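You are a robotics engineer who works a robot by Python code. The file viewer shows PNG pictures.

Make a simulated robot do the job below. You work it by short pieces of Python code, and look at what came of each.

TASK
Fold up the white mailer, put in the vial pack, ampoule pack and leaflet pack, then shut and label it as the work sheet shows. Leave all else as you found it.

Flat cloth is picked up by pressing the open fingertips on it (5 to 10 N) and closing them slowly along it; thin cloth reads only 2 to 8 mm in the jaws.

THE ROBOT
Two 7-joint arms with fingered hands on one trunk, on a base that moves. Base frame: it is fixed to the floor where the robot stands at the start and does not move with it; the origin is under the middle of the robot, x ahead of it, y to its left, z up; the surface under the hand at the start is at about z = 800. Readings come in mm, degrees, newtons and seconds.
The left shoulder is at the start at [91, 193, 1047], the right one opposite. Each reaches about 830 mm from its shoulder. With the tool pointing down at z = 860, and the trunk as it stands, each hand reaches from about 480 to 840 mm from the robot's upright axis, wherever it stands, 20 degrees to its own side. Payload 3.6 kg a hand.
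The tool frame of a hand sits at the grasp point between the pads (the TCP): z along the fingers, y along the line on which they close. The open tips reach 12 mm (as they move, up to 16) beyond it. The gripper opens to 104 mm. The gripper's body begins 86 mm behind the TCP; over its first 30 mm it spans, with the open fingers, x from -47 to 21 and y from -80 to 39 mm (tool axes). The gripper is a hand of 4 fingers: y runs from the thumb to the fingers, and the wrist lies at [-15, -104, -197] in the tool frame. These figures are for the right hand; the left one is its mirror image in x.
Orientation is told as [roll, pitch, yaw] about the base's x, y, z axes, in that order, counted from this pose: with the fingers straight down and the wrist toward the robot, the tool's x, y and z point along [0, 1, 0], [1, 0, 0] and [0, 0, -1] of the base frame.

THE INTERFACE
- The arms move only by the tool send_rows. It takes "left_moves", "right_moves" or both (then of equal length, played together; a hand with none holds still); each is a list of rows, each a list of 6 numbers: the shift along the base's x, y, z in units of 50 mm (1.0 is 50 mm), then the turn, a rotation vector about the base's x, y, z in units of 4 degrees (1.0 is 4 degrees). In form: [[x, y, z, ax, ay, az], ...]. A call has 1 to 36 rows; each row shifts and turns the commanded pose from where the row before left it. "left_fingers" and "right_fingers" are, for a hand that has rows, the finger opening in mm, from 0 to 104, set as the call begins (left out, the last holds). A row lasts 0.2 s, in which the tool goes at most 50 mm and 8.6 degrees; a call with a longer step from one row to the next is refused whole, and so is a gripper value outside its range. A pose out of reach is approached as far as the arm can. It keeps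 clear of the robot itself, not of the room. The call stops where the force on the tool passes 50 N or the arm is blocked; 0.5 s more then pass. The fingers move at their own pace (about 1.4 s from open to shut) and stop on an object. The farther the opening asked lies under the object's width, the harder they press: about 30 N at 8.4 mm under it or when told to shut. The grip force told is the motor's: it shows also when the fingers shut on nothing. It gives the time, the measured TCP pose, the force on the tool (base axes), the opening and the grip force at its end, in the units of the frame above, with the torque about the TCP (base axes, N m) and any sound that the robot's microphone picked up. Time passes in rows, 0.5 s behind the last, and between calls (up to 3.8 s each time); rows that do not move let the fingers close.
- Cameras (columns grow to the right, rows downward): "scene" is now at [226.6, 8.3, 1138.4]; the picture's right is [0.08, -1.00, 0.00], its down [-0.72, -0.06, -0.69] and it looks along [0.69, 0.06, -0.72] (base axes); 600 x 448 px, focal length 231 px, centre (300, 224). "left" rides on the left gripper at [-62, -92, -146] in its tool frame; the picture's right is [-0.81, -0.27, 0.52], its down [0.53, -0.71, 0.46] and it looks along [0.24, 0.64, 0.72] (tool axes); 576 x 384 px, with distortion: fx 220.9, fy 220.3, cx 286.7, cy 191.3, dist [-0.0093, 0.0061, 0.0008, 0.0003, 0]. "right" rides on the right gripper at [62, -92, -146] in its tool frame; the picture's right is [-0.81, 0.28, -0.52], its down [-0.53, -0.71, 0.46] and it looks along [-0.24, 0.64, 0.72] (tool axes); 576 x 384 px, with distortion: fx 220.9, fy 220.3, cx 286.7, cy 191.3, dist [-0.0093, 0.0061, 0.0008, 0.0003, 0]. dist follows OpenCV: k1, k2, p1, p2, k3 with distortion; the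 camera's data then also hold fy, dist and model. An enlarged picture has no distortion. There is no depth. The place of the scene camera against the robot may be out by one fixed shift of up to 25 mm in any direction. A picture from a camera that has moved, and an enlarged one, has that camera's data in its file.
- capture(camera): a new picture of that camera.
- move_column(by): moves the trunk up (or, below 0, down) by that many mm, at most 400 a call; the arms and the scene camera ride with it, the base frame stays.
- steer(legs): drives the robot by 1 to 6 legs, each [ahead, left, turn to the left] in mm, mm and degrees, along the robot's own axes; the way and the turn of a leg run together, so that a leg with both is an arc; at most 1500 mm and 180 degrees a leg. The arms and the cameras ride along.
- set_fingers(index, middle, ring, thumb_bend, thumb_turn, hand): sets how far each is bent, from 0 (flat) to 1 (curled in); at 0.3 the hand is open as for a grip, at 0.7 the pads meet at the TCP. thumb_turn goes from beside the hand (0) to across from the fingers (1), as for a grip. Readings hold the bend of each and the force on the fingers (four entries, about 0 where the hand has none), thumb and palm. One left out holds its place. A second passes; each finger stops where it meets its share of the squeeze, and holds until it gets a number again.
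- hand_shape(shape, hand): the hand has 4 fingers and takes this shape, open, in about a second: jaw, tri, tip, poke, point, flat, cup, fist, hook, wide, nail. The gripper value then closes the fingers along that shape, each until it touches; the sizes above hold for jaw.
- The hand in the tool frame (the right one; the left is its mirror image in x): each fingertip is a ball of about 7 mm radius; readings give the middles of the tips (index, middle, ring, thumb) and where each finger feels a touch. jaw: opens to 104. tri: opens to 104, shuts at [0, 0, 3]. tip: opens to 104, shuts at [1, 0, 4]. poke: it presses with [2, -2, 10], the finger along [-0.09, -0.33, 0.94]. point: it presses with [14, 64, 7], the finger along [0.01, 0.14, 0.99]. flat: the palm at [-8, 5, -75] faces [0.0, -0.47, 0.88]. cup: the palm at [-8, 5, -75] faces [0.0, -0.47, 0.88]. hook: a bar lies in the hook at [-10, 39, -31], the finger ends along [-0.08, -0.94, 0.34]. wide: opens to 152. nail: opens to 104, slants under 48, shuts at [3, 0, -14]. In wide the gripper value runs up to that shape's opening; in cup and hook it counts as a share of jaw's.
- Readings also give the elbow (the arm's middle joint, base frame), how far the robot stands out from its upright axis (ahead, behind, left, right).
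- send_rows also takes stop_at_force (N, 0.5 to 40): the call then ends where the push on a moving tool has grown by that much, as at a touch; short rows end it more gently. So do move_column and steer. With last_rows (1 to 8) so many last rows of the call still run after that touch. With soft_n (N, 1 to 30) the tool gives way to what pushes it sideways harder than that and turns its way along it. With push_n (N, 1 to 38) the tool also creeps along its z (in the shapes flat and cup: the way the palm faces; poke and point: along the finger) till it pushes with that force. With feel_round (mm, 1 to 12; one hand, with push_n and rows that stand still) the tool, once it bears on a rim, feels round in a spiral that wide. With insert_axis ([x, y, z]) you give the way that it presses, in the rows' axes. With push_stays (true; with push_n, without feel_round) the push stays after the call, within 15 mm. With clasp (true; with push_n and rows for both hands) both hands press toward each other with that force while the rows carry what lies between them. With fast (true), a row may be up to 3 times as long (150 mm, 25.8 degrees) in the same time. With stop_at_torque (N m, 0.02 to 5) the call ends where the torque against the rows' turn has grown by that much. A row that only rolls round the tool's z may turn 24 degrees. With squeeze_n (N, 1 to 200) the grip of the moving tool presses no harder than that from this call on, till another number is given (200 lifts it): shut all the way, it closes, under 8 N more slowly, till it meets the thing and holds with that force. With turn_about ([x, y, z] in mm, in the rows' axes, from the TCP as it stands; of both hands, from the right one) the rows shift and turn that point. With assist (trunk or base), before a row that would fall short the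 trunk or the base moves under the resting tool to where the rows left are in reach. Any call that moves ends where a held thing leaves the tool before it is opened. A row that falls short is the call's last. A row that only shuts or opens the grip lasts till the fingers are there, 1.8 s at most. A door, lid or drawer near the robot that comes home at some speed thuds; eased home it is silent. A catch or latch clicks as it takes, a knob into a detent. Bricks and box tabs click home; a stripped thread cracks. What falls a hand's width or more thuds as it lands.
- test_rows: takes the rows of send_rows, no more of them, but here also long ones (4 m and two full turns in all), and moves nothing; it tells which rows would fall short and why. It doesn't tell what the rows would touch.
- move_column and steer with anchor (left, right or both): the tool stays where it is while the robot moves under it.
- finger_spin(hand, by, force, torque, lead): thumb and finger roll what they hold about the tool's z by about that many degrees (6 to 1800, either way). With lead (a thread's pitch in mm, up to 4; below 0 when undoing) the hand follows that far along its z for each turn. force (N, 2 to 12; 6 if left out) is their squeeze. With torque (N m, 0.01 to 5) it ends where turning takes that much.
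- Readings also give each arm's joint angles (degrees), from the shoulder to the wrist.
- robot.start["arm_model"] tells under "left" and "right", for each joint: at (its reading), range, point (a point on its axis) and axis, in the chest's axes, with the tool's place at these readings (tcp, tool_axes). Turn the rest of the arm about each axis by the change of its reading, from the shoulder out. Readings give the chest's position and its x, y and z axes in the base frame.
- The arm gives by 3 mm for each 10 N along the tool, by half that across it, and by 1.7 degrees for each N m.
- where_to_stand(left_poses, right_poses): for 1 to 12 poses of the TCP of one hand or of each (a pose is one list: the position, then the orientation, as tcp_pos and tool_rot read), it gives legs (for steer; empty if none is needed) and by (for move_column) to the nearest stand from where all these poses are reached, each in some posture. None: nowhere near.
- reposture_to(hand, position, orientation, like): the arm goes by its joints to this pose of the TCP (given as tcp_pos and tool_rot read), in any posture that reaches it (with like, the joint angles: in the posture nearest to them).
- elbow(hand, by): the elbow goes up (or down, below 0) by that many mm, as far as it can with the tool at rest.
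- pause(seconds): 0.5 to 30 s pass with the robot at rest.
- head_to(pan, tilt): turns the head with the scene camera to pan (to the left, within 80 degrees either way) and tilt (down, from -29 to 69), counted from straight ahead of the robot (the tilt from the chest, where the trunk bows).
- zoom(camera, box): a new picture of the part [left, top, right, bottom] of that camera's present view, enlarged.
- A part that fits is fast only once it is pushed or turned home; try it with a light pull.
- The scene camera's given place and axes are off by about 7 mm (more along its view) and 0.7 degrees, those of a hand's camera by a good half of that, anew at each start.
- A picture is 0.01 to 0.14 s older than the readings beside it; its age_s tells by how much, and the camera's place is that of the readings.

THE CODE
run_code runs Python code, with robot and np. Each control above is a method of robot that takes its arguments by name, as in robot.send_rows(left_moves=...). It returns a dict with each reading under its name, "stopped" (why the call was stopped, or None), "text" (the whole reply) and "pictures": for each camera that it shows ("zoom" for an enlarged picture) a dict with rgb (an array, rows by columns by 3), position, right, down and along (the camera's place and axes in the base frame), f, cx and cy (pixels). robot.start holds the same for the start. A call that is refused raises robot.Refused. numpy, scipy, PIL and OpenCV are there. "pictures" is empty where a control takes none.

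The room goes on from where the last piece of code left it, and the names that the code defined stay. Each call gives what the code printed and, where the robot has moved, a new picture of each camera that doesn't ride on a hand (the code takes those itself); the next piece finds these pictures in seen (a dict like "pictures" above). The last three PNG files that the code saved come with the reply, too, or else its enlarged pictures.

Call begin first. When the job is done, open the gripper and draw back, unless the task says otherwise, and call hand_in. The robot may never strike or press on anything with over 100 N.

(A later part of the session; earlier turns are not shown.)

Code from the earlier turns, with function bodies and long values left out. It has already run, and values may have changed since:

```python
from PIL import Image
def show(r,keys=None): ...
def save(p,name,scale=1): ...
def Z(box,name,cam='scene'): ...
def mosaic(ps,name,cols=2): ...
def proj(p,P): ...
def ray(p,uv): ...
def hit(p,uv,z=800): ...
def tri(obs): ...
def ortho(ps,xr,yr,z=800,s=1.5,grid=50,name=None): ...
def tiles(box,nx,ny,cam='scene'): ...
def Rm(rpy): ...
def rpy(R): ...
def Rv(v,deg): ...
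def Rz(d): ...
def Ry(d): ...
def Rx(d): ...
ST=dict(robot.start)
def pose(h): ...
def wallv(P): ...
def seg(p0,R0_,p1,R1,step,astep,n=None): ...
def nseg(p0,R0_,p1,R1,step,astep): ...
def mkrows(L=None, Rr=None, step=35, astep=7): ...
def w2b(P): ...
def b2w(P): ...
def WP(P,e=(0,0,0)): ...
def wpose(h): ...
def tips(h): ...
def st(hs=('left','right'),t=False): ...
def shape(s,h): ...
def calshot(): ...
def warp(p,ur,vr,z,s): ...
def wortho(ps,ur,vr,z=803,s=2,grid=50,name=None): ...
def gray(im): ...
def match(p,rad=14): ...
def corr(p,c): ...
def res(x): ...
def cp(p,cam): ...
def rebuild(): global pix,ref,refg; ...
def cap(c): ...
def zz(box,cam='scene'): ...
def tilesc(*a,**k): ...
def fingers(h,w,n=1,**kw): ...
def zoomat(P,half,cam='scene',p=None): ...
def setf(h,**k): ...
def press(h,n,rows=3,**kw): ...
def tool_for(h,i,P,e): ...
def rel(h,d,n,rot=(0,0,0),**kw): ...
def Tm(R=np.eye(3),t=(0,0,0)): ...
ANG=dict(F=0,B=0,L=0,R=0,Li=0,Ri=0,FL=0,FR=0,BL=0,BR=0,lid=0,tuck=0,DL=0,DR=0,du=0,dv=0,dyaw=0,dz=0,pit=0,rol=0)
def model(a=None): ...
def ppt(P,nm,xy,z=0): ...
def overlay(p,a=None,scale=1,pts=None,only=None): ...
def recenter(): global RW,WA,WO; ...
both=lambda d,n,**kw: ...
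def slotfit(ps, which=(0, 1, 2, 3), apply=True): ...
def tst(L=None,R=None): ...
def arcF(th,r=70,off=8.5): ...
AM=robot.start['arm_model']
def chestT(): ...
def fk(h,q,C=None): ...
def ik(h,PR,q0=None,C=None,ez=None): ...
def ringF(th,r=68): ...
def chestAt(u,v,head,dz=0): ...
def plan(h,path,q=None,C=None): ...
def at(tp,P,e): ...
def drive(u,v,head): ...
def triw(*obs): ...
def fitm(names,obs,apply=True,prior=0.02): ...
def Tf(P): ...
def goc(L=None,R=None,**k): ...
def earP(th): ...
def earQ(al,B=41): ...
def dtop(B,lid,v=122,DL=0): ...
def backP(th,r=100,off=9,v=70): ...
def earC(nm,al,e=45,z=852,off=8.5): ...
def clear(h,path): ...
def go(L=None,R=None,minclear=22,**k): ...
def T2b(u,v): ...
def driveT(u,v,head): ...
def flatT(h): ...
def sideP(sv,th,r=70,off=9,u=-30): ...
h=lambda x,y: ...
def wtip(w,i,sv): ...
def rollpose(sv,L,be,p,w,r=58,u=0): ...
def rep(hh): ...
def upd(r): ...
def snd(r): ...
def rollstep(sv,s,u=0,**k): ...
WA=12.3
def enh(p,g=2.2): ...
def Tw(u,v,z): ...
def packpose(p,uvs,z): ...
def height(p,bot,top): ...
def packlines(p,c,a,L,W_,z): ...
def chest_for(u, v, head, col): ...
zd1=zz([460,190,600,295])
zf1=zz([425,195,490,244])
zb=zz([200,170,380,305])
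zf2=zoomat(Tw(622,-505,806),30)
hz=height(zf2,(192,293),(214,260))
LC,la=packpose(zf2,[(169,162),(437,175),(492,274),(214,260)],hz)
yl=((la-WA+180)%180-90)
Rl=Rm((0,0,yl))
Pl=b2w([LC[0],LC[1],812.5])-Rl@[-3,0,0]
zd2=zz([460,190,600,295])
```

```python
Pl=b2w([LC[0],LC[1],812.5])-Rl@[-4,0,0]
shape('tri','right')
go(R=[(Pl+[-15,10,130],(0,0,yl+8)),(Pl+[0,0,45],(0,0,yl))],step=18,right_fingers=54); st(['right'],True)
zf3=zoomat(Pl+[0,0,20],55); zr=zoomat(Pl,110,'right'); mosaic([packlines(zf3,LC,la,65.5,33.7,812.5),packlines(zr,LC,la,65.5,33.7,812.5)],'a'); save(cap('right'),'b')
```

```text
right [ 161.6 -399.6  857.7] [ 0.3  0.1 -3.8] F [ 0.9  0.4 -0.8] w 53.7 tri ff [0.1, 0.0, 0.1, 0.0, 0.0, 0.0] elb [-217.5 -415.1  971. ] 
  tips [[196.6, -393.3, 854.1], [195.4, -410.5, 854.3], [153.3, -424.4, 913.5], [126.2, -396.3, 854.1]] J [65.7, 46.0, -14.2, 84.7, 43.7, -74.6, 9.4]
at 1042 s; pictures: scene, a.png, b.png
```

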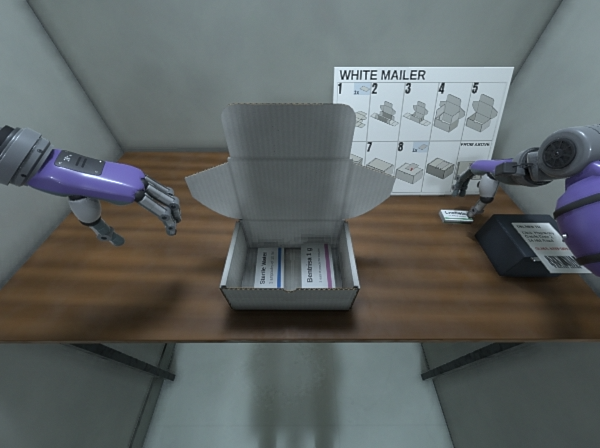

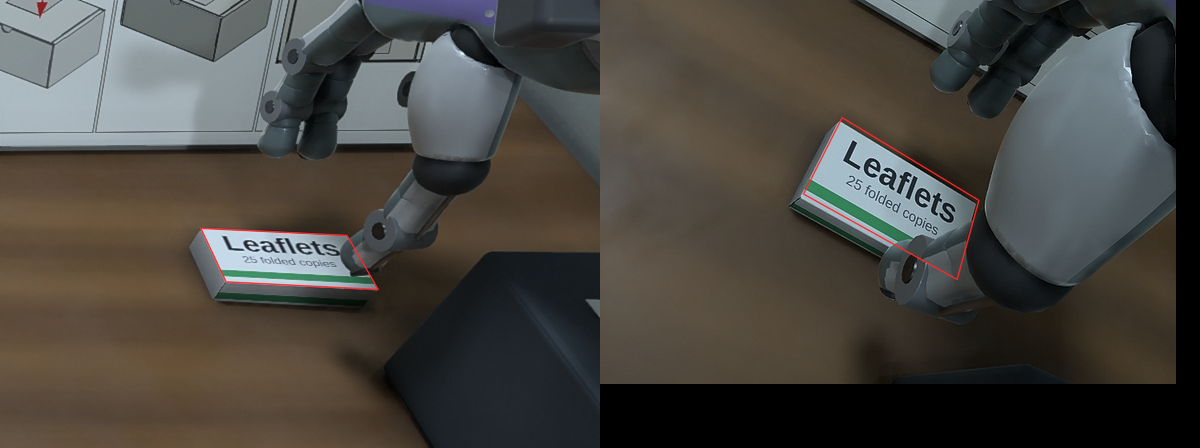

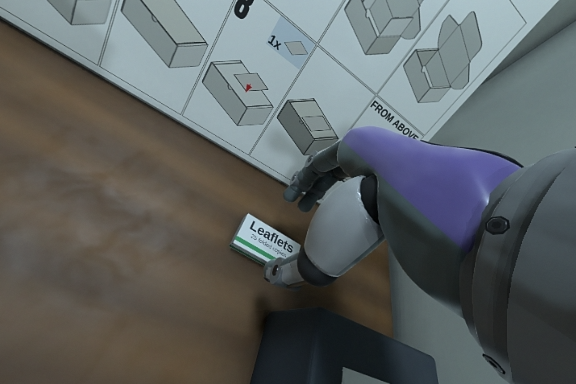

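```python
upd(robot.elbow(hand='right',by=45)); st(['right'])
Pl=Pl+[-1,0,0]
go(R=(Pl,(0,0,yl)),step=8,stop_at_force=4); st(['right'],True)
fingers('right',0,n=4,squeeze_n=9); st(['right'],True)
rel('right',(0,0,40),6); st(['right'],True)
zf3=zoomat(Pl+[0,0,30],55); zr=zoomat(Pl+[0,0,40],110,'right'); mosaic([zf3,zr],'a')
```

```text
right [ 161.9 -399.1  857.8] [ 0.   0.  -3.7] F [-0.5 -0.5  1. ] w 53.7 tri ff [0.0, 0.0, 0.0, 0.1, 0.0, 0.0] elb [-227.4 -441.9 1008. ] 
right [ 162.3 -398.   812.3] [ 0.1  0.  -3.7] F [-0.7 -0.9  0.5] w 53.7 tri ff [0.0, 0.3, 0.1, 0.0, 0.0, 0.0] elb [-233.7 -434.7  992.7] 
  tips [[197.2, -391.7, 808.7], [196.1, -408.8, 809.0], [153.9, -422.6, 868.2], [126.9, -394.8, 808.6]] J [67.8, 53.8, -32.1, 82.1, 50.3, -60.4, 17.2]
right [ 162.2 -398.2  812.6] [ 0.1  0.  -3.7] F [-0.3  0.2  0.6] w 29.1 tri ff [4.3, 4.2, 0.1, 0.1, 8.6, 0.0] elb [-233.7 -434.7  992.7] 
  tips [[183.5, -391.7, 808.7], [182.1, -408.1, 809.3], [154.5, -423.0, 875.3], [138.6, -397.3, 809.3]] J [67.9, 53.8, -32.1, 82.1, 50.3, -60.5, 17.2]
right [ 160.9 -399.4  851.2] [ 0.1  0.  -3.7] F [ 0.7 -0.6 -0.2] w 28.7 tri ff [4.4, 4.0, 0.1, 0.1, 8.5, 0.0] elb [-228.4 -442.6 1005.3] 
  tips [[182.2, -392.9, 847.3], [180.8, -409.4, 847.9], [154.0, -424.0, 915.9], [137.3, -398.6, 847.9]] J [70.9, 55.4, -30.9, 84.8, 52.0, -65.7, 17.4]
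at 1049 s; pictures: scene, a.png
```

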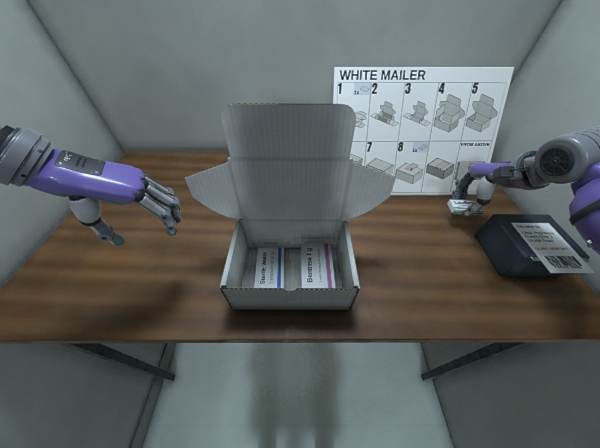

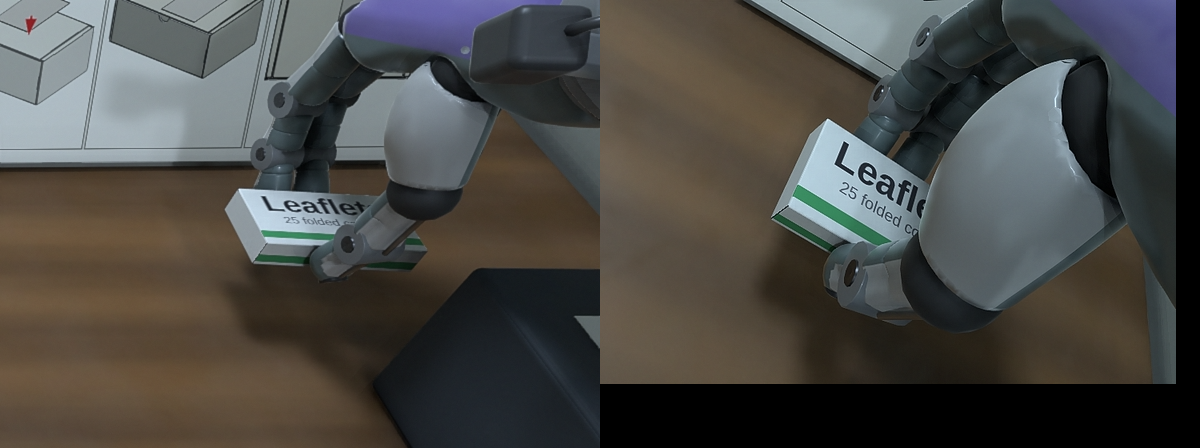

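```python
path=[((140,-360,930),(0,0,10)),((60,-290,940),(0,0,50)),((0,-220,940),(0,0,80)),((0,-60,935),(0,0,88)),((3,42,925),(0,0,88))]
print(clear('right',path))
go(R=path,step=22,astep=5); st(['right'])
goc(R=((5,42,860),(0,0,88)),step=10,stop_at_force=3); st(['right'],True)
zb=zz([200,170,380,305]); Image.fromarray(overlay(zb)).save('a.png'); save(cap('right'),'b')
```

```text
66.45420446771107
right [  3.   44.  925.9] [-0.1  0.2 87.7] F [ 0.2 -0.5 -0.9] w 29.7 tri ff [4.2, 4.7, 0.1, 0.0, 9.0, 0.0] elb [-109.2 -284.9  987. ] 
right [  3.8  42.  860.2] [ 0.   0.1 88.2] F [-0.4 -0.1  0.5] w 29.7 tri ff [4.2, 4.7, 0.0, 0.1, 8.9, 0.0] elb [-128.  -291.7  954.6] 
  tips [[-4.4, 63.2, 857.0], [14.0, 61.1, 857.8], [28.5, 37.5, 926.6], [2.8, 18.0, 857.2]] J [80.2, 22.2, -53.4, 104.6, 71.2, -80.1, -23.9]
at 1059 s; pictures: scene, a.png, b.png
```

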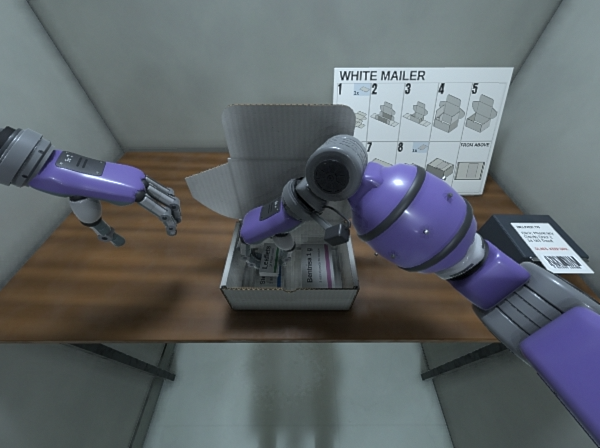

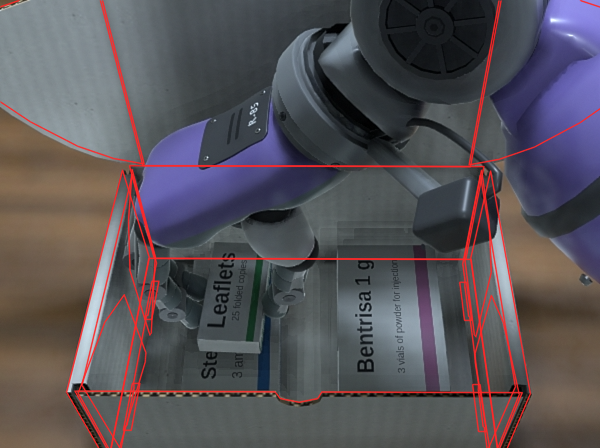

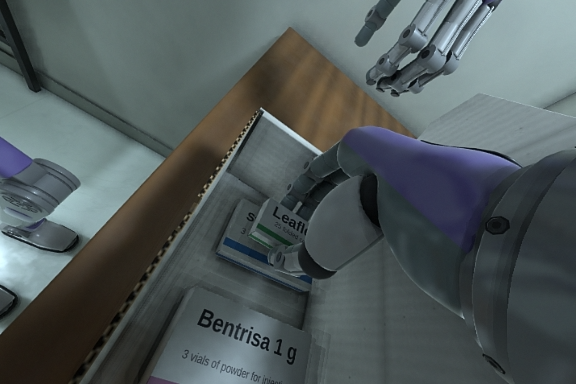

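```python
go(R=((5,41,838),(0,0,88)),step=7,stop_at_force=2.5); st(['right'])
if not ST['stopped']: rel('right',(0,0,-10),5,stop_at_force=2.5); st(['right'],True)
if wpose('right')[0][2]<835:
    fingers('right',43,n=2); st(['right'],True)
    rel('right',(0,0,40),8,stop_at_force=3); st(['right'])
    go(R=[((0,30,930),(0,0,88)),((0,-200,950),(0,0,70))],step=22); st(['right'])
zb=zz([200,170,380,305]); Image.fromarray(overlay(zb)).save('a.png'); save(zb,'b',1.5)
```

```text
right [  4.1  40.6 837.7] [-0.1  0.2 88.2] F [-0.2  0.2  0.4] w 30.1 tri ff [3.6, 4.9, 0.0, 0.1, 8.5, 0.0] elb [-135.1 -297.5  949.4] 
STOPPED stopped in row 5 (right hand): the force on the tool changed by as much as was asked; the commanded pose now lies on the row's line, as far along as the tool got
right [  5.9  42.  831.9] [-0.1  0.1 88.2] F [-0.4  0.5  0.6] w 29.8 tri ff [3.7, 4.9, 0.0, 0.0, 8.5, 0.0] elb [-137.7 -291.2  945.9] 
  tips [[-2.4, 63.6, 828.4], [15.4, 63.3, 828.6], [30.5, 37.5, 898.3], [5.0, 18.0, 828.9]] J [78.3, 22.9, -55.4, 102.8, 70.0, -76.6, -26.3]
right [  6.   41.9 832.4] [-0.1  0.  88.2] F [-0.9 -1.3  1.1] w 42.3 tri ff [1.0, 1.6, 0.1, 0.1, 0.0, 0.1] elb [-137.7 -291.2  945.9] 
  tips [[-1.8, 71.5, 828.5], [15.5, 69.5, 828.1], [30.7, 33.6, 888.7], [5.1, 11.6, 829.5]] J [78.3, 22.9, -55.3, 102.9, 70.1, -76.5, -26.3]
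right [  5.4  40.9 871.2] [-0.1  0.1 88.2] F [-0.1  0.  -0.7] w 42.3 tri ff [0.0, 0.0, 0.0, 0.1, 0.0, 0.0] elb [-125.4 -292.9  962.3] 
right [   0.3 -200.1  948.4] [ 0.  -0.1 69.6] F [0.1 0.2 0. ] w 42.3 tri ff [0.0, 0.1, 0.0, 0.0, 0.1, 0.0] elb [-236.9 -455.  1023. ]
at 1069 s; pictures: scene, a.png, b.png
```

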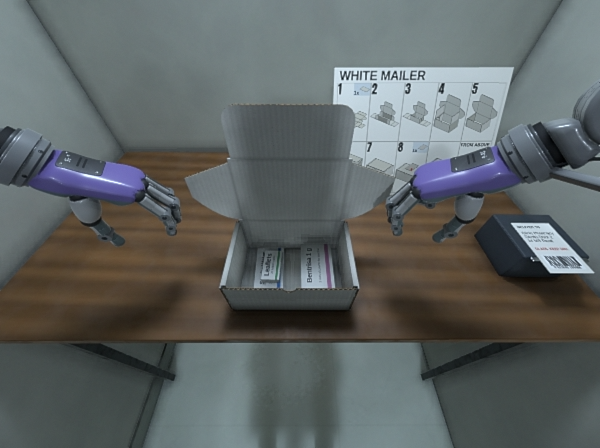

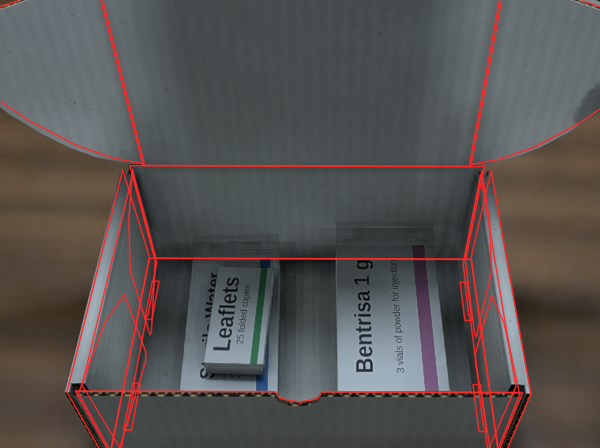

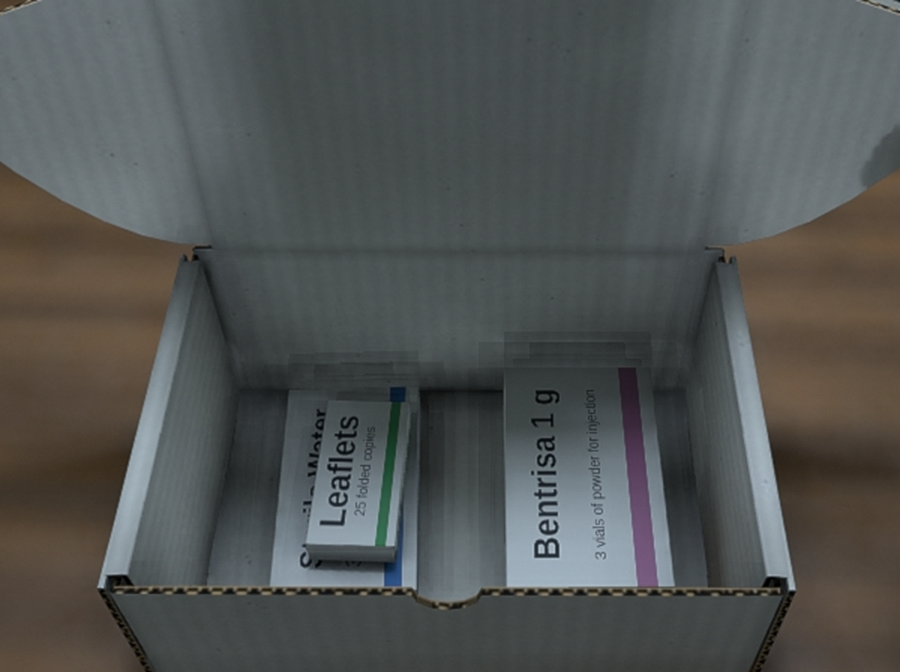

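```python
P=model()
print('tuck',ppt(P,'tuck',(0,0)),ppt(P,'tuck',(25,0)),ppt(P,'tuck',(81,0)),'hinge',ppt(P,'lid',(0,0)))
print(np.array(AM['left']['range']).tolist(),np.array(AM['right']['range']).tolist())
def Rhand(a,n):
    a=np.array(a,float); a/=np.linalg.norm(a); n=np.array(n,float); n-=a*(n@a); n/=np.linalg.norm(n)
    y=0.741*a-0.6715*n; z=0.6715*a+0.741*n; y/=np.linalg.norm(y); z/=np.linalg.norm(z); return np.c_[np.cross(y,z),y,z]
for pit in (0,-15):
    plan('right',[((40,-150,1140),(0,pit,20)),((80,35,1135),(0,pit,0)),((80,35,1052),(0,pit,0))])
def flap_pt(sv,ang,e=62,off=8.5,z=965):
    H=np.array([76.7,sv*96.5,z]); a=np.radians(ang); d=np.array([-np.sin(a),sv*np.cos(a),0]); n=np.array([np.cos(a),sv*np.sin(a),0]); return H+e*d+off*n
Rf=Rhand((0.12,-0.92,-0.36),(-1,0,0)); print(rpy(Rf))
plan('left',[at((11,99,-13),flap_pt(1,a),Rf) for a in (-12,30,60,90,120)])
zt=zz([170,90,410,270]); Image.fromarray(overlay(zt,only=['lid','tuck','DL','DR'])).save('a.png')
pl=cap('left'); pr=cap('right'); mosaic([overlay(pl,only=['lid','tuck','DL','DR','L']),overlay(pr,only=['lid','tuck','DL','DR','R'])],'b')
```

```text
tuck [  79.     0.  1025.3] [  79.1    0.  1050.3] [  79.1    0.  1106.3] hinge [ 74.1   0.  889.9]
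[[-66.0, 170.0], [-23.0, 147.0], [-147.0, 147.0], [2.0, 144.0], [-164.0, 164.0], [-115.0, 115.0], [-172.0, 172.0]] [[-66.0, 170.0], [-23.0, 147.0], [-147.0, 147.0], [2.0, 144.0], [-164.0, 164.0], [-115.0, 115.0], [-172.0, 172.0]]
r [ 112   40  -35  114   74 -112   39] err 0.0 elb [-118. -380. 1120.] wr [ -53. -200. 1337.] wall -485
r [ 125   10  -58   95   57 -114   68] err 0.0 elb [ -60. -222. 1177.] wr [ -25.   20. 1332.] wall -327
r [ 116   13  -64  103   52 -109   73] err 0.0 elb [ -59. -239. 1124.] wr [ -25.   20. 1249.] wall -344
r [ 102   44  -27  127   66 -103   39] err 0.0 elb [-141. -401. 1085.] wr [ -98. -216. 1303.] wall -507
r [ 122   12  -60  108   43 -114   72] err 0.0 elb [ -59. -232. 1156.] wr [ -72.   20. 1298.] wall -337
r [ 113   15  -67  115   36 -110   77] err 0.0 elb [ -62. -247. 1105.] wr [ -72.   20. 1215.] wall -353
[-73.5  13.8 -38.9]
l [ 68  48 -17  83 121 -95  21] err 0.0 elb [-213.  419.  981.] wr [  65.  411. 1060.] wall 313
l [ 57  54 -11  95 125 -91  23] err 0.0 elb [-256.  440.  977.] wr [  20.  410. 1060.] wall 334
l [ 50  55  -8 104 126 -86  25] err 0.0 elb [-276.  446.  974.] wr [  -6.  390. 1060.] wall 340
l [ 49  54  -9 110 124 -82  29] err 0.0 elb [-280.  444.  968.] wr [ -18.  360. 1060.] wall 337
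l [ 52  51 -13 112 120 -79  33] err 0.0 elb [-265.  431.  959.] wr [ -14.  328. 1060.] wall 325
at 1069 s; pictures: a.png, b.png
```

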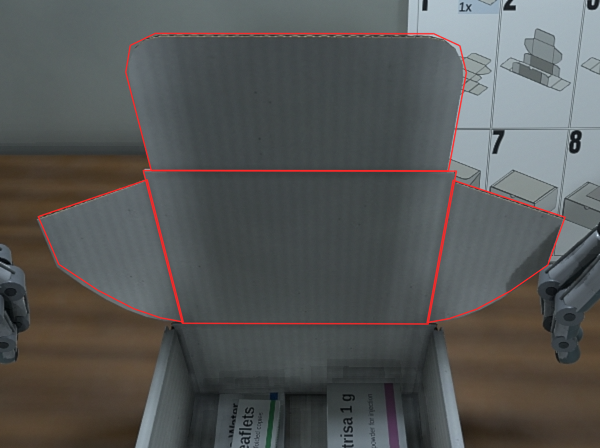

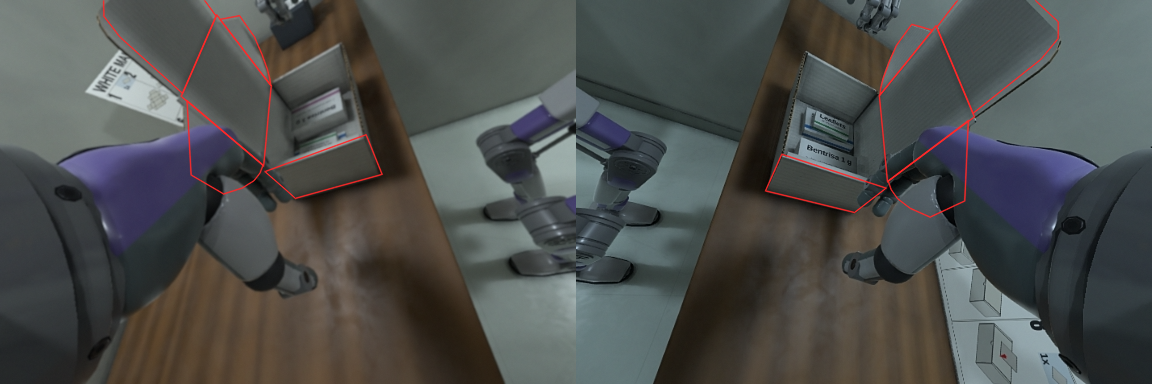

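```python
Rh=Rx(25)@Rm((0,-12,0)); zt_=Rh[:,2]
Ph=np.array([81,25,1078.])
path=[((0,-220,1050),(0,-5,45)),((20,-170,1130),Rx(20)@Rm((0,-12,15))),((70,-40,1150),Rh),(Ph-zt_*55,Rh)]
plan('right',path+[(Ph,Rh)]); print(clear('right',path))
shape('jaw','right')
go(R=path,step=25,astep=6,right_fingers=44); st(['right'],True)
go(L=((0,260,985),(0,0,-55)),step=20); flatT('left'); st(['left'],True)
pl=cap('left'); pr=cap('right'); mosaic([overlay(pl,only=['lid','tuck','DL','DR','L']),overlay(pr,only=['lid','tuck','DL','DR','R'])],'b')
```

```text
r [ 80  66 -19 124  92 -84   4] err 0.0 elb [-249. -474. 1067.] wr [ -75. -316. 1237.] wall -580
r [ 88  59 -17 131  77 -85  51] err 0.0 elb [-213. -455. 1068.] wr [-114. -277. 1273.] wall -562
r [ 108   29  -39  121   54 -104   77] err 0.0 elb [ -91. -331. 1096.] wr [ -73. -126. 1299.] wall -437
r [ 107   24  -45  121   48 -103   81] err 0.0 elb [ -80. -303. 1086.] wr [ -74.  -84. 1276.] wall -408
r [102  23 -50 121  40 -98  83] err 0.0 elb [ -83. -295. 1057.] wr [ -62.  -61. 1227.] wall -400
57.026527464916626
right [  69.7    0.6 1127.8] [ 25.2 -11.1  -4.9] F [-0.2  1.1  0. ] w 43.9 jaw ff [0.1, 0.0, 0.0, 0.0, 0.0, 0.0] elb [ -82.6 -311.  1100.2] 
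  tips [[99.1, 5.5, 1132.3], [98.6, -10.2, 1125.2], [98.8, -26.2, 1122.2], [41.2, 4.7, 1119.9]] J [109.9, 25.8, -47.9, 121.4, 49.5, -101.2, 83.5]
[[-8.1, 65.8, 0.2], [10.9, 76.4, -5.0], [28.7, 65.9, -9.6], [-5.9, -2.8, -41.2]]
left [  1.1 258.6 983.2] [ -0.1  -0.3 -55.3] F [-1.2 -0.7  0.2] w 65.2 fingers ff [0.0, 0.1, 0.1, 0.0, 0.0, 0.1] elb [-258.6  466.7 1021.2] wall 360
  tips [[31.9, 199.9, 983.4], [53.5, 202.0, 988.6], [62.2, 220.8, 993.1], [-5.4, 257.8, 1024.4]] J [62.3, 62.0, -6.8, 117.5, 91.9, -89.4, -17.2]
at 1085 s; pictures: scene, b.png
```

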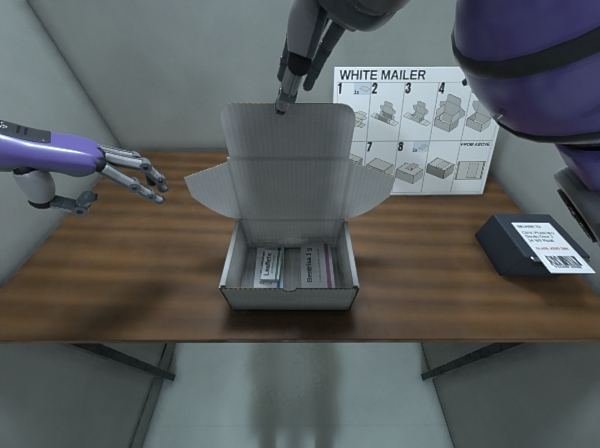

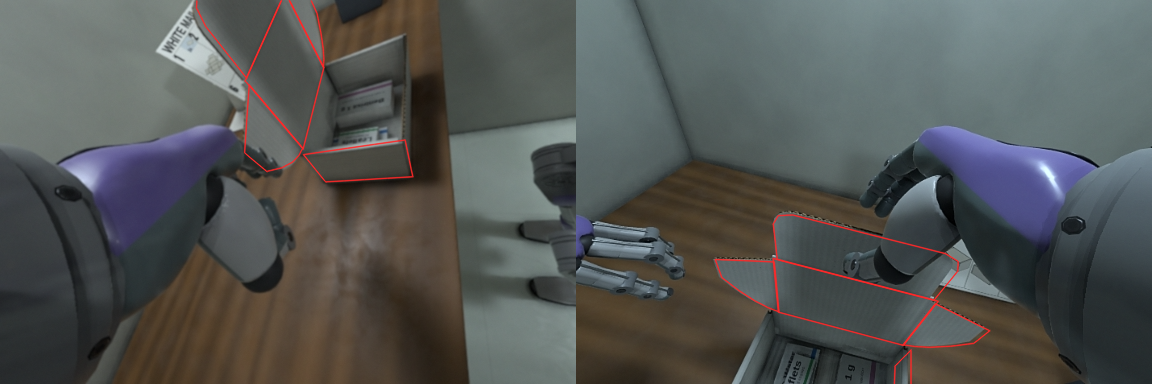

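```python
goc(R=(Ph,Rh),step=10,stop_at_force=3); st(['right'],True)
fingers('right',0,n=3,squeeze_n=20); st(['right'],True)
print(ST['left_bend'])
upd(robot.send_rows(left_moves=[[0]*6],squeeze_n=200))
for i in range(3):
    setf('left',index=0.03,middle=0.05,ring=0.05); upd(robot.pause(seconds=0.5)); print(ST['left_bend'],ST['left_fingertips'])
    if max(ST['left_bend'][:3])<0.07: break
zt=zz([170,70,410,250]); Image.fromarray(overlay(zt,only=['lid','tuck','DL','DR'])).save('a.png')
pl=cap('left'); pr=cap('right'); mosaic([overlay(pl,only=['lid','tuck','DL','DR','L']),overlay(pr,only=['lid','tuck','DL','DR','R'])],'b')
```

```text
right [  81.5   24.6 1078.3] [ 25.7 -10.9  -5.1] F [ 1.1 -0.   0.3] w 43.9 jaw ff [0.0, 0.1, 0.0, 0.0, 0.1, 0.0] elb [ -85.1 -304.8 1070.4] 
  tips [[110.9, 29.4, 1082.7], [110.3, 13.8, 1075.5], [110.5, -2.2, 1072.4], [52.9, 28.8, 1070.5]] J [104.2, 24.6, -53.6, 121.2, 41.7, -95.9, 85.3]
right [  81.5   24.2 1078. ] [ 25.7 -11.1  -5.2] F [-0.9 -0.9  0.6] w 0.1 jaw ff [11.7, 2.4, 3.7, 0.0, 17.9, 0.0] elb [ -82.  -302.4 1070.1] 
  tips [[84.7, 32.4, 1078.4], [85.7, 14.4, 1071.8], [85.8, -1.2, 1065.6], [73.3, 26.5, 1073.5]] J [104.2, 24.6, -53.6, 121.2, 41.6, -96.1, 85.4]
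[0.05, 0.05, 0.05, 1.0, 1.0]
[0.03, 0.05, 0.05, 1.0, 1.0] [[-11.2, 93.1, -20.1], [10.6, 99.6, -12.3], [31.3, 91.7, -18.7], [-5.9, -2.8, -41.2]]
at 1092 s; pictures: scene, a.png, b.png
```

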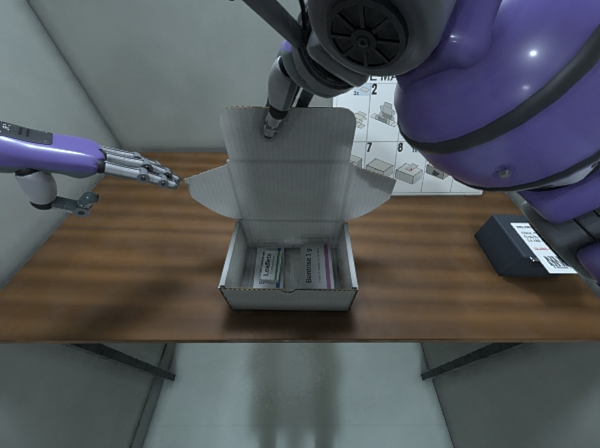

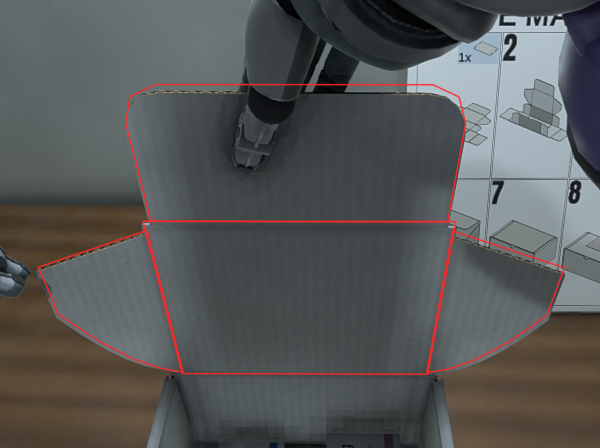

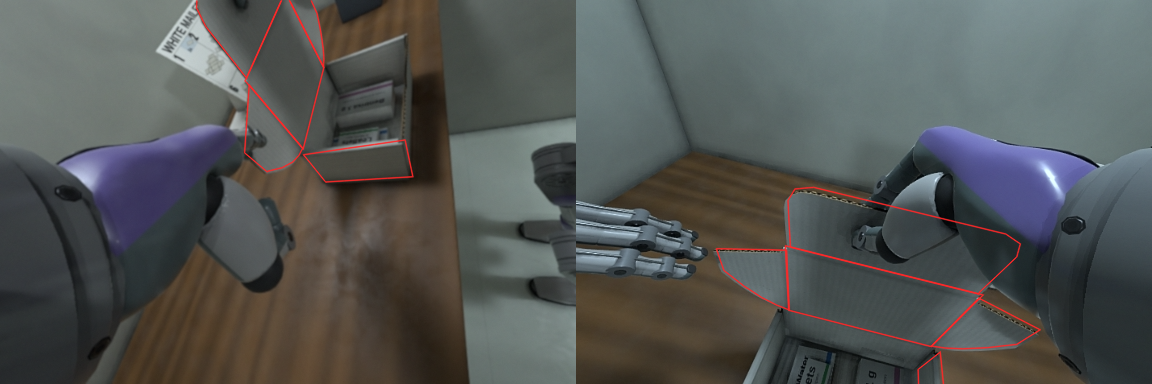

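```python
MT=(11,99,-13)
rel('left',(-5,30,0),3)
go(L=[at(MT,(85,215,975),Rf),at(MT,(103,205,965),Rf),at(MT,(100,156,965),Rf)],step=18,astep=6); st(['left'],True)
go(L=[at(MT,flap_pt(1,a),Rf) for a in range(0,61,10)],step=8); st(t=False)
zt=zz([150,90,390,270]); Image.fromarray(overlay(zt,{'DL':58},only=['lid','tuck','DL','DR','L'])).save('a.png')
pl=cap('left'); pr=cap('right'); mosaic([overlay(pl,{'DL':58},only=['lid','tuck','DL','DR','L']),overlay(pr,{'DL':58},only=['lid','tuck','DL','DR','R'])],'b')
```

```text
left [ 16.9 202.  995.7] [-73.8  13.9 -38.9] F [-0.  -0.1  0.1] w 83.7 fingers ff [0.1, 0.1, 0.0, 0.0, 0.1, 0.0] elb [-212.6  412.5  978.8] wall 306
  tips [[100.4, 155.3, 989.2], [100.1, 153.7, 965.2], [98.2, 170.6, 949.6], [41.8, 230.6, 1013.0]] J [67.5, 47.1, -15.6, 82.1, 120.3, -96.2, 20.9]
left [-57.3 183.5 995.5] [-73.4  13.6 -38.5] F [ 0.8  2.1 -0.5] w 85.2 fingers ff [1.3, 0.1, 0.0, 0.0, 0.1, 0.0] elb [-280.   443.6  976.3] wall 337
right [  80.4   25.  1078.7] [ 25.7 -10.6  -5. ] F [-0.5 -2.1  0. ] w 0.1 jaw ff [12.6, 2.1, 5.3, 0.0, 20.7, 0.0] elb [ -84.  -303.5 1071.6]
at 1101 s; pictures: scene, a.png, b.png
```

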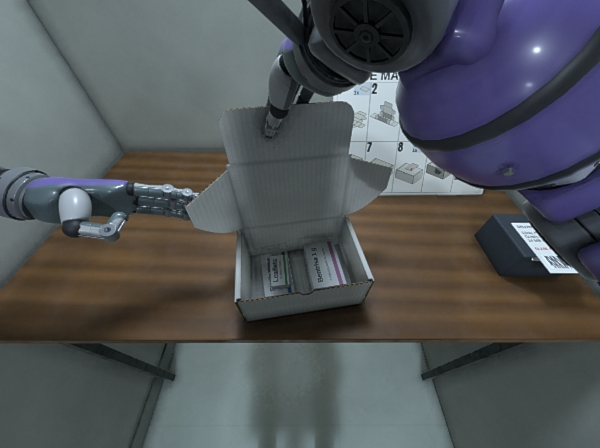

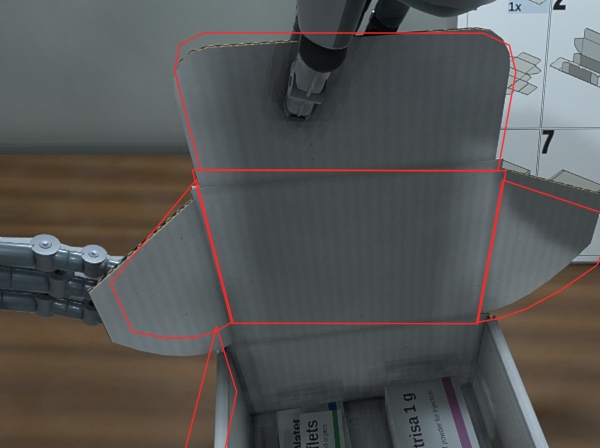

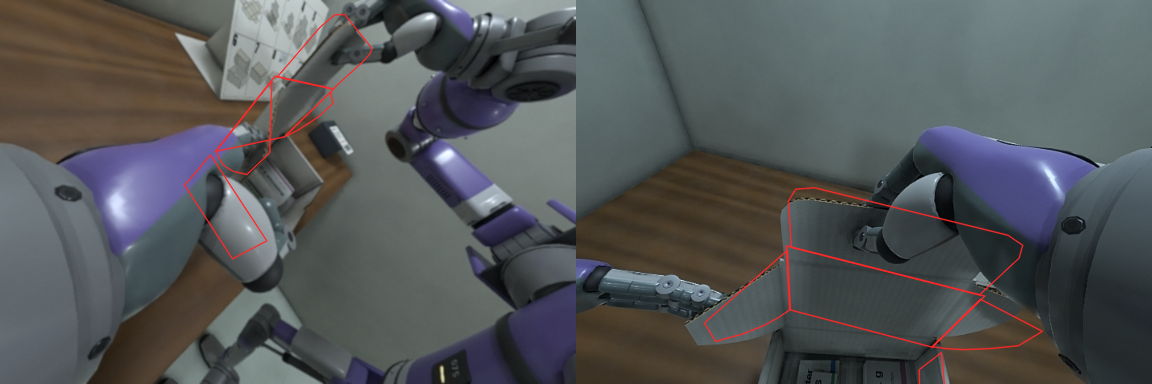

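```python
ps=cap('scene'); zt=zz([160,90,440,330]); save(zt,'a',2); print(zt['rgb'].shape)
```

```text
(448, 600, 3)
at 1101 s; pictures: a.png
```

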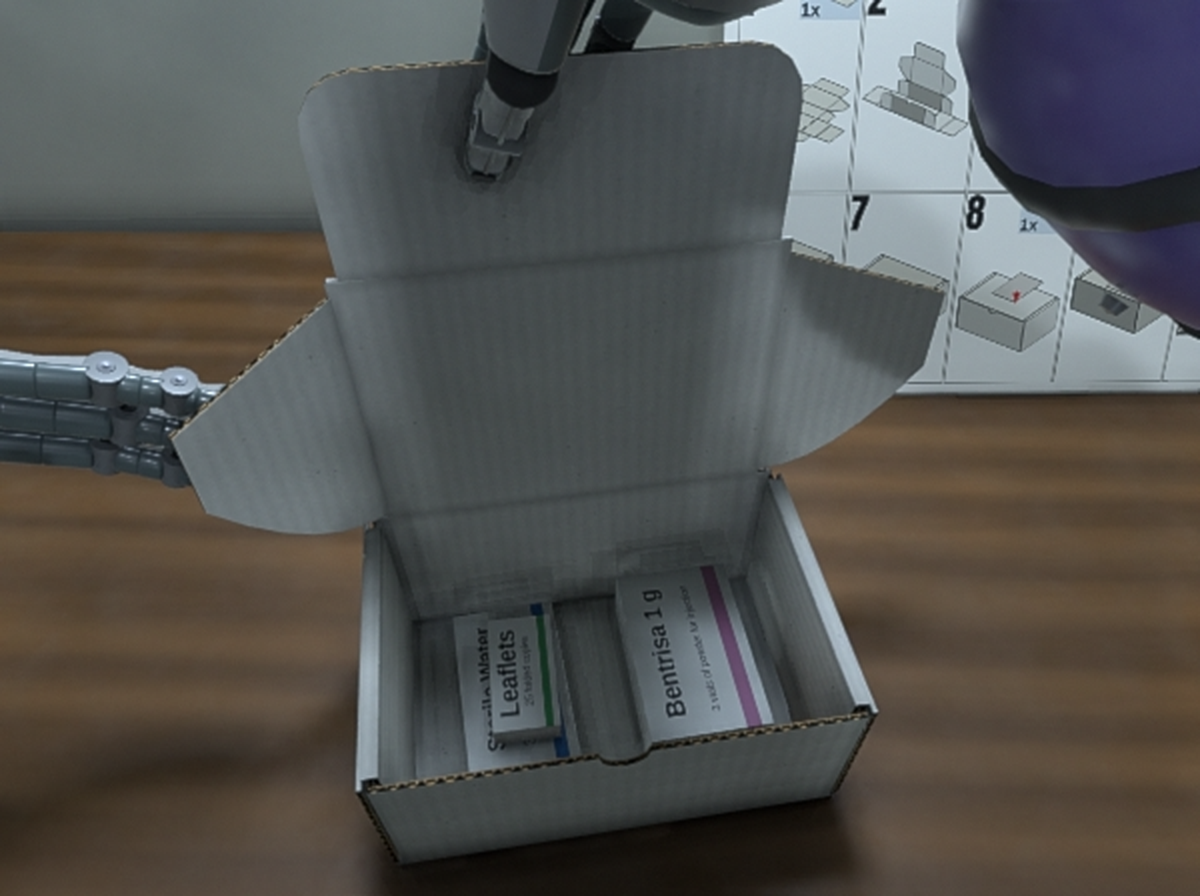

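```python
def O(p,s,lst): return [(p,np.array(uv)/s,nm,xy) for uv,nm,xy in lst]
FTL=('F',(87,-109.5)); FTR=('F',(87,109.5)); FBL=('floor',(-70.5,109)); FBR=('floor',(-70.5,-109))
LTL=('lid',(135.5,97.5)); LTR=('lid',(135.5,-97.5)); DL1=('DL',(79,-101)); DL2=('DL',(79,-60)); DR1=('DR',(79,101)); DR2=('DR',(79,60))
fitm(['du','dv','dyaw','lid','DL','DR'],O(zt,2,[((357,793),*FTL),((877,712),*FTR),((399,864),*FBL),((835,796),*FBR),((327,280),*LTL),((792,239),*LTR),((171,437),*DL1),((206,512),*DL2),((943,291),*DR1),((923,366),*DR2)]))
P=model(); print('hinge',ppt(P,'lid',(75,96.5)),'tips',tips('left'))
rel('right',(0,0,0),4,rot=(0,0,-12)); st()
zt=zz([160,90,440,330]); Image.fromarray(overlay(zt,scale=2,only=['lid','tuck','DL','DR','L','F'])).save('a.png')
```

```text
{'du': -5.4, 'dv': -15.7, 'dyaw': 9.4, 'lid': -1.2, 'DL': 35.7, 'DR': -0.2} res mm [0.9 0.3 1.9 0.1 0.6 0.8 0.1 0.1 0.8 0.7]
hinge [ 57.3  92.5 964.7] tips [[  30.7  138.8  990.2]
 [  31.2  136.1  963.4]
 [  24.6  152.6  950. ]
 [ -32.7  212.3 1013.1]]
left [-55.7 183.1 996.2] [-73.4  13.5 -38.5] F [2.9 1.2 0. ] w 82.7 fingers ff [1.5, 0.4, 0.0, 0.1, 0.0, 0.0] elb [-278.   445.8  975.1] wall 339
right [  80.6   25.6 1078.2] [ 25.8 -10.5 -16.5] F [-2.2 -1.2  0. ] w 0.1 jaw ff [12.8, 2.8, 7.7, 0.1, 25.8, 0.0] elb [ -71.4 -284.2 1086.7]
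at 1102 s; pictures: scene, a.png
```

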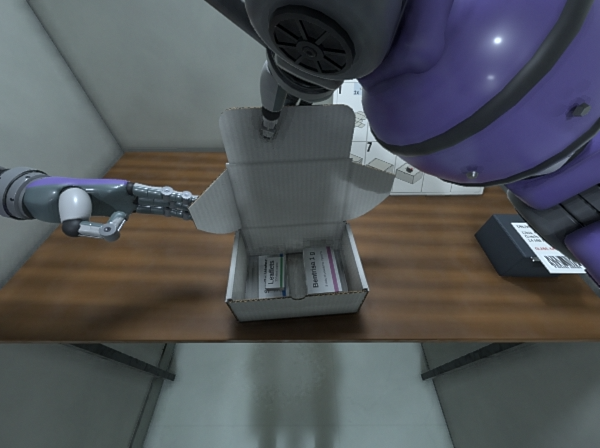

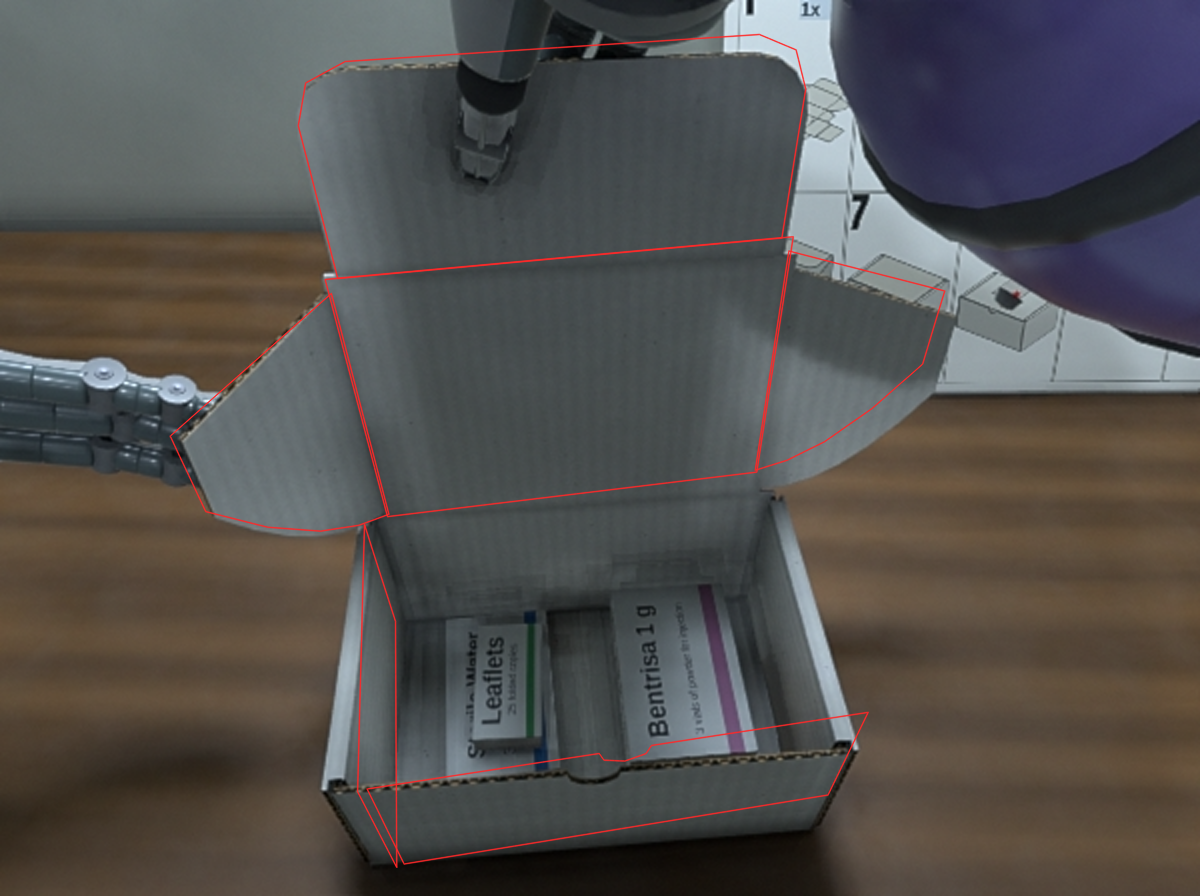

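```python
def flap_pt2(sv,ang,H,e=62,off=8.5,z=965):
    H=np.array([H[0],H[1],z]); a=np.radians(ang); d=np.array([-np.sin(a),sv*np.cos(a),0]); n=np.array([np.cos(a),sv*np.sin(a),0]); return H+e*d+off*n
go(L=[at(MT,flap_pt2(1,a,(63,96),e),Rf) for a,e in [(56,55),(64,60),(72,60),(80,58),(90,56),(98,55)]],step=7); st(); print(tips('left'))
zt=zz([160,90,440,330]); save(zt,'a',2)
```

```text
left [-76.  144.9 994.2] [-73.7  14.  -39. ] F [-0.4  0.5 -0.1] w 85.0 fingers ff [0.1, 0.9, 0.1, 0.0, 0.0, 0.0] elb [-284.3  440.8  965.5] wall 334
right [  81.5   25.5 1078.7] [ 25.8 -10.8 -17.2] F [ 0.1 -2.3  0.4] w 0.1 jaw ff [13.3, 3.1, 3.3, 0.0, 19.5, 0.0] elb [ -70.5 -281.6 1085.9] 
[[  10.4   97.6  988.1]
 [   5.5   97.4  966.1]
 [   5.3  113.4  948. ]
 [ -51.   173.4 1011.6]]
at 1105 s; pictures: scene, a.png
```

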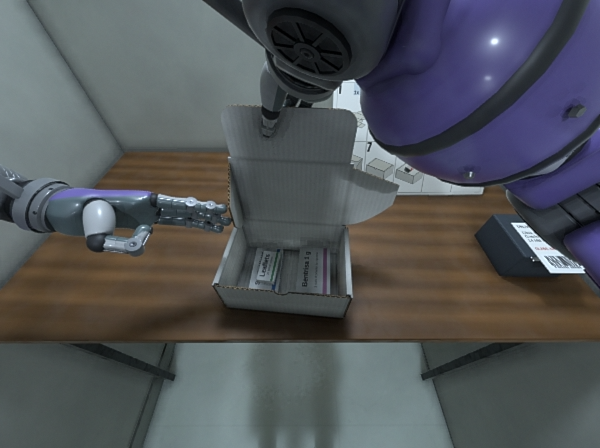

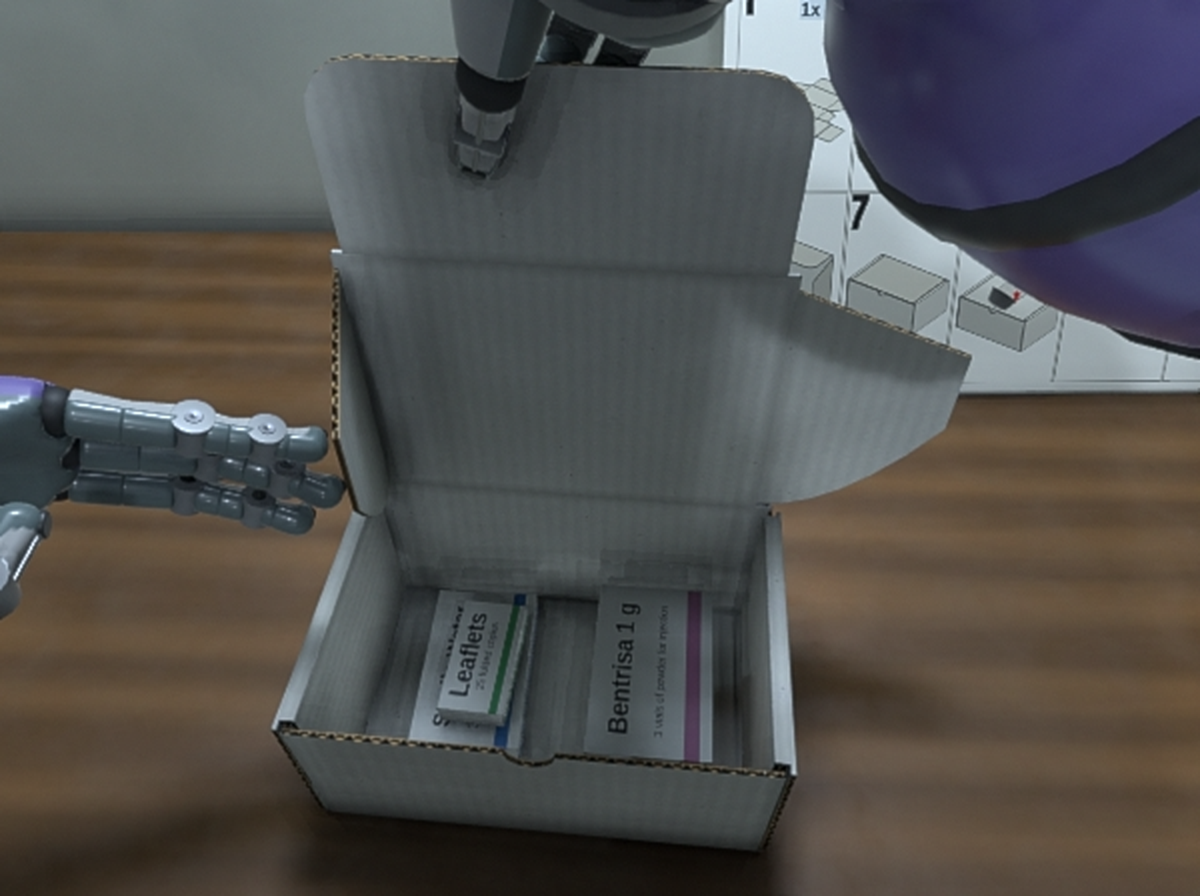

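```python
fitm(['du','dv','dyaw','lid','DL','DR'],O(zt,2,[((272,727),*FTL),((797,776),*FTR),((326,811),*FBL),((765,850),*FBR),((331,251),*LTL),((800,277),*LTR),((336,439),*DL1),((358,510),*DL2),((970,358),*DR1),((948,427),*DR2)]))
P=model(); Hh=ppt(P,'lid',(75,96.5)); print('hinge',Hh)
a0=ANG['DL']+ANG['dyaw']
go(L=[at(MT,flap_pt2(1,a,Hh,e,off=8),Rf) for a,e in [(a0+1,66),(a0+5,62),(a0+10,62)]],R=None,step=5); st(); print(tips('left'))
zt=zz([160,90,440,330]); Image.fromarray(overlay(zt,{'DL':ANG['DL']+10},scale=2,only=['lid','tuck','DL','DR','L','F'])).save('a.png')
```

```text
{'du': -5.1, 'dv': 6.4, 'dyaw': -5.1, 'lid': 1.0, 'DL': 102.9, 'DR': 0.3} res mm [0.6 1.2 1.3 0.9 0.4 1.3 0.1 0.6 1.7 1.4]
hinge [ 79.9  95.8 964.8]
left [-66.1 132.5 995. ] [-73.3  13.7 -38.8] F [0.  1.  0.2] w 85.0 fingers ff [1.3, 0.0, 0.0, 0.0, 0.0, 0.1] elb [-270.   436.8  960.2] wall 330
right [  81.5   25.4 1078.6] [ 25.8 -10.8 -17.2] F [ 0.1 -1.9 -0.3] w 0.1 jaw ff [13.0, 3.4, 2.7, 0.0, 18.7, 0.1] elb [ -70.5 -281.6 1085.9] 
[[  20.4   85.4  989.6]
 [  18.2   87.2  959. ]
 [  15.6  101.3  949.4]
 [ -41.3  161.1 1012.7]]
at 1107 s; pictures: scene, a.png
```

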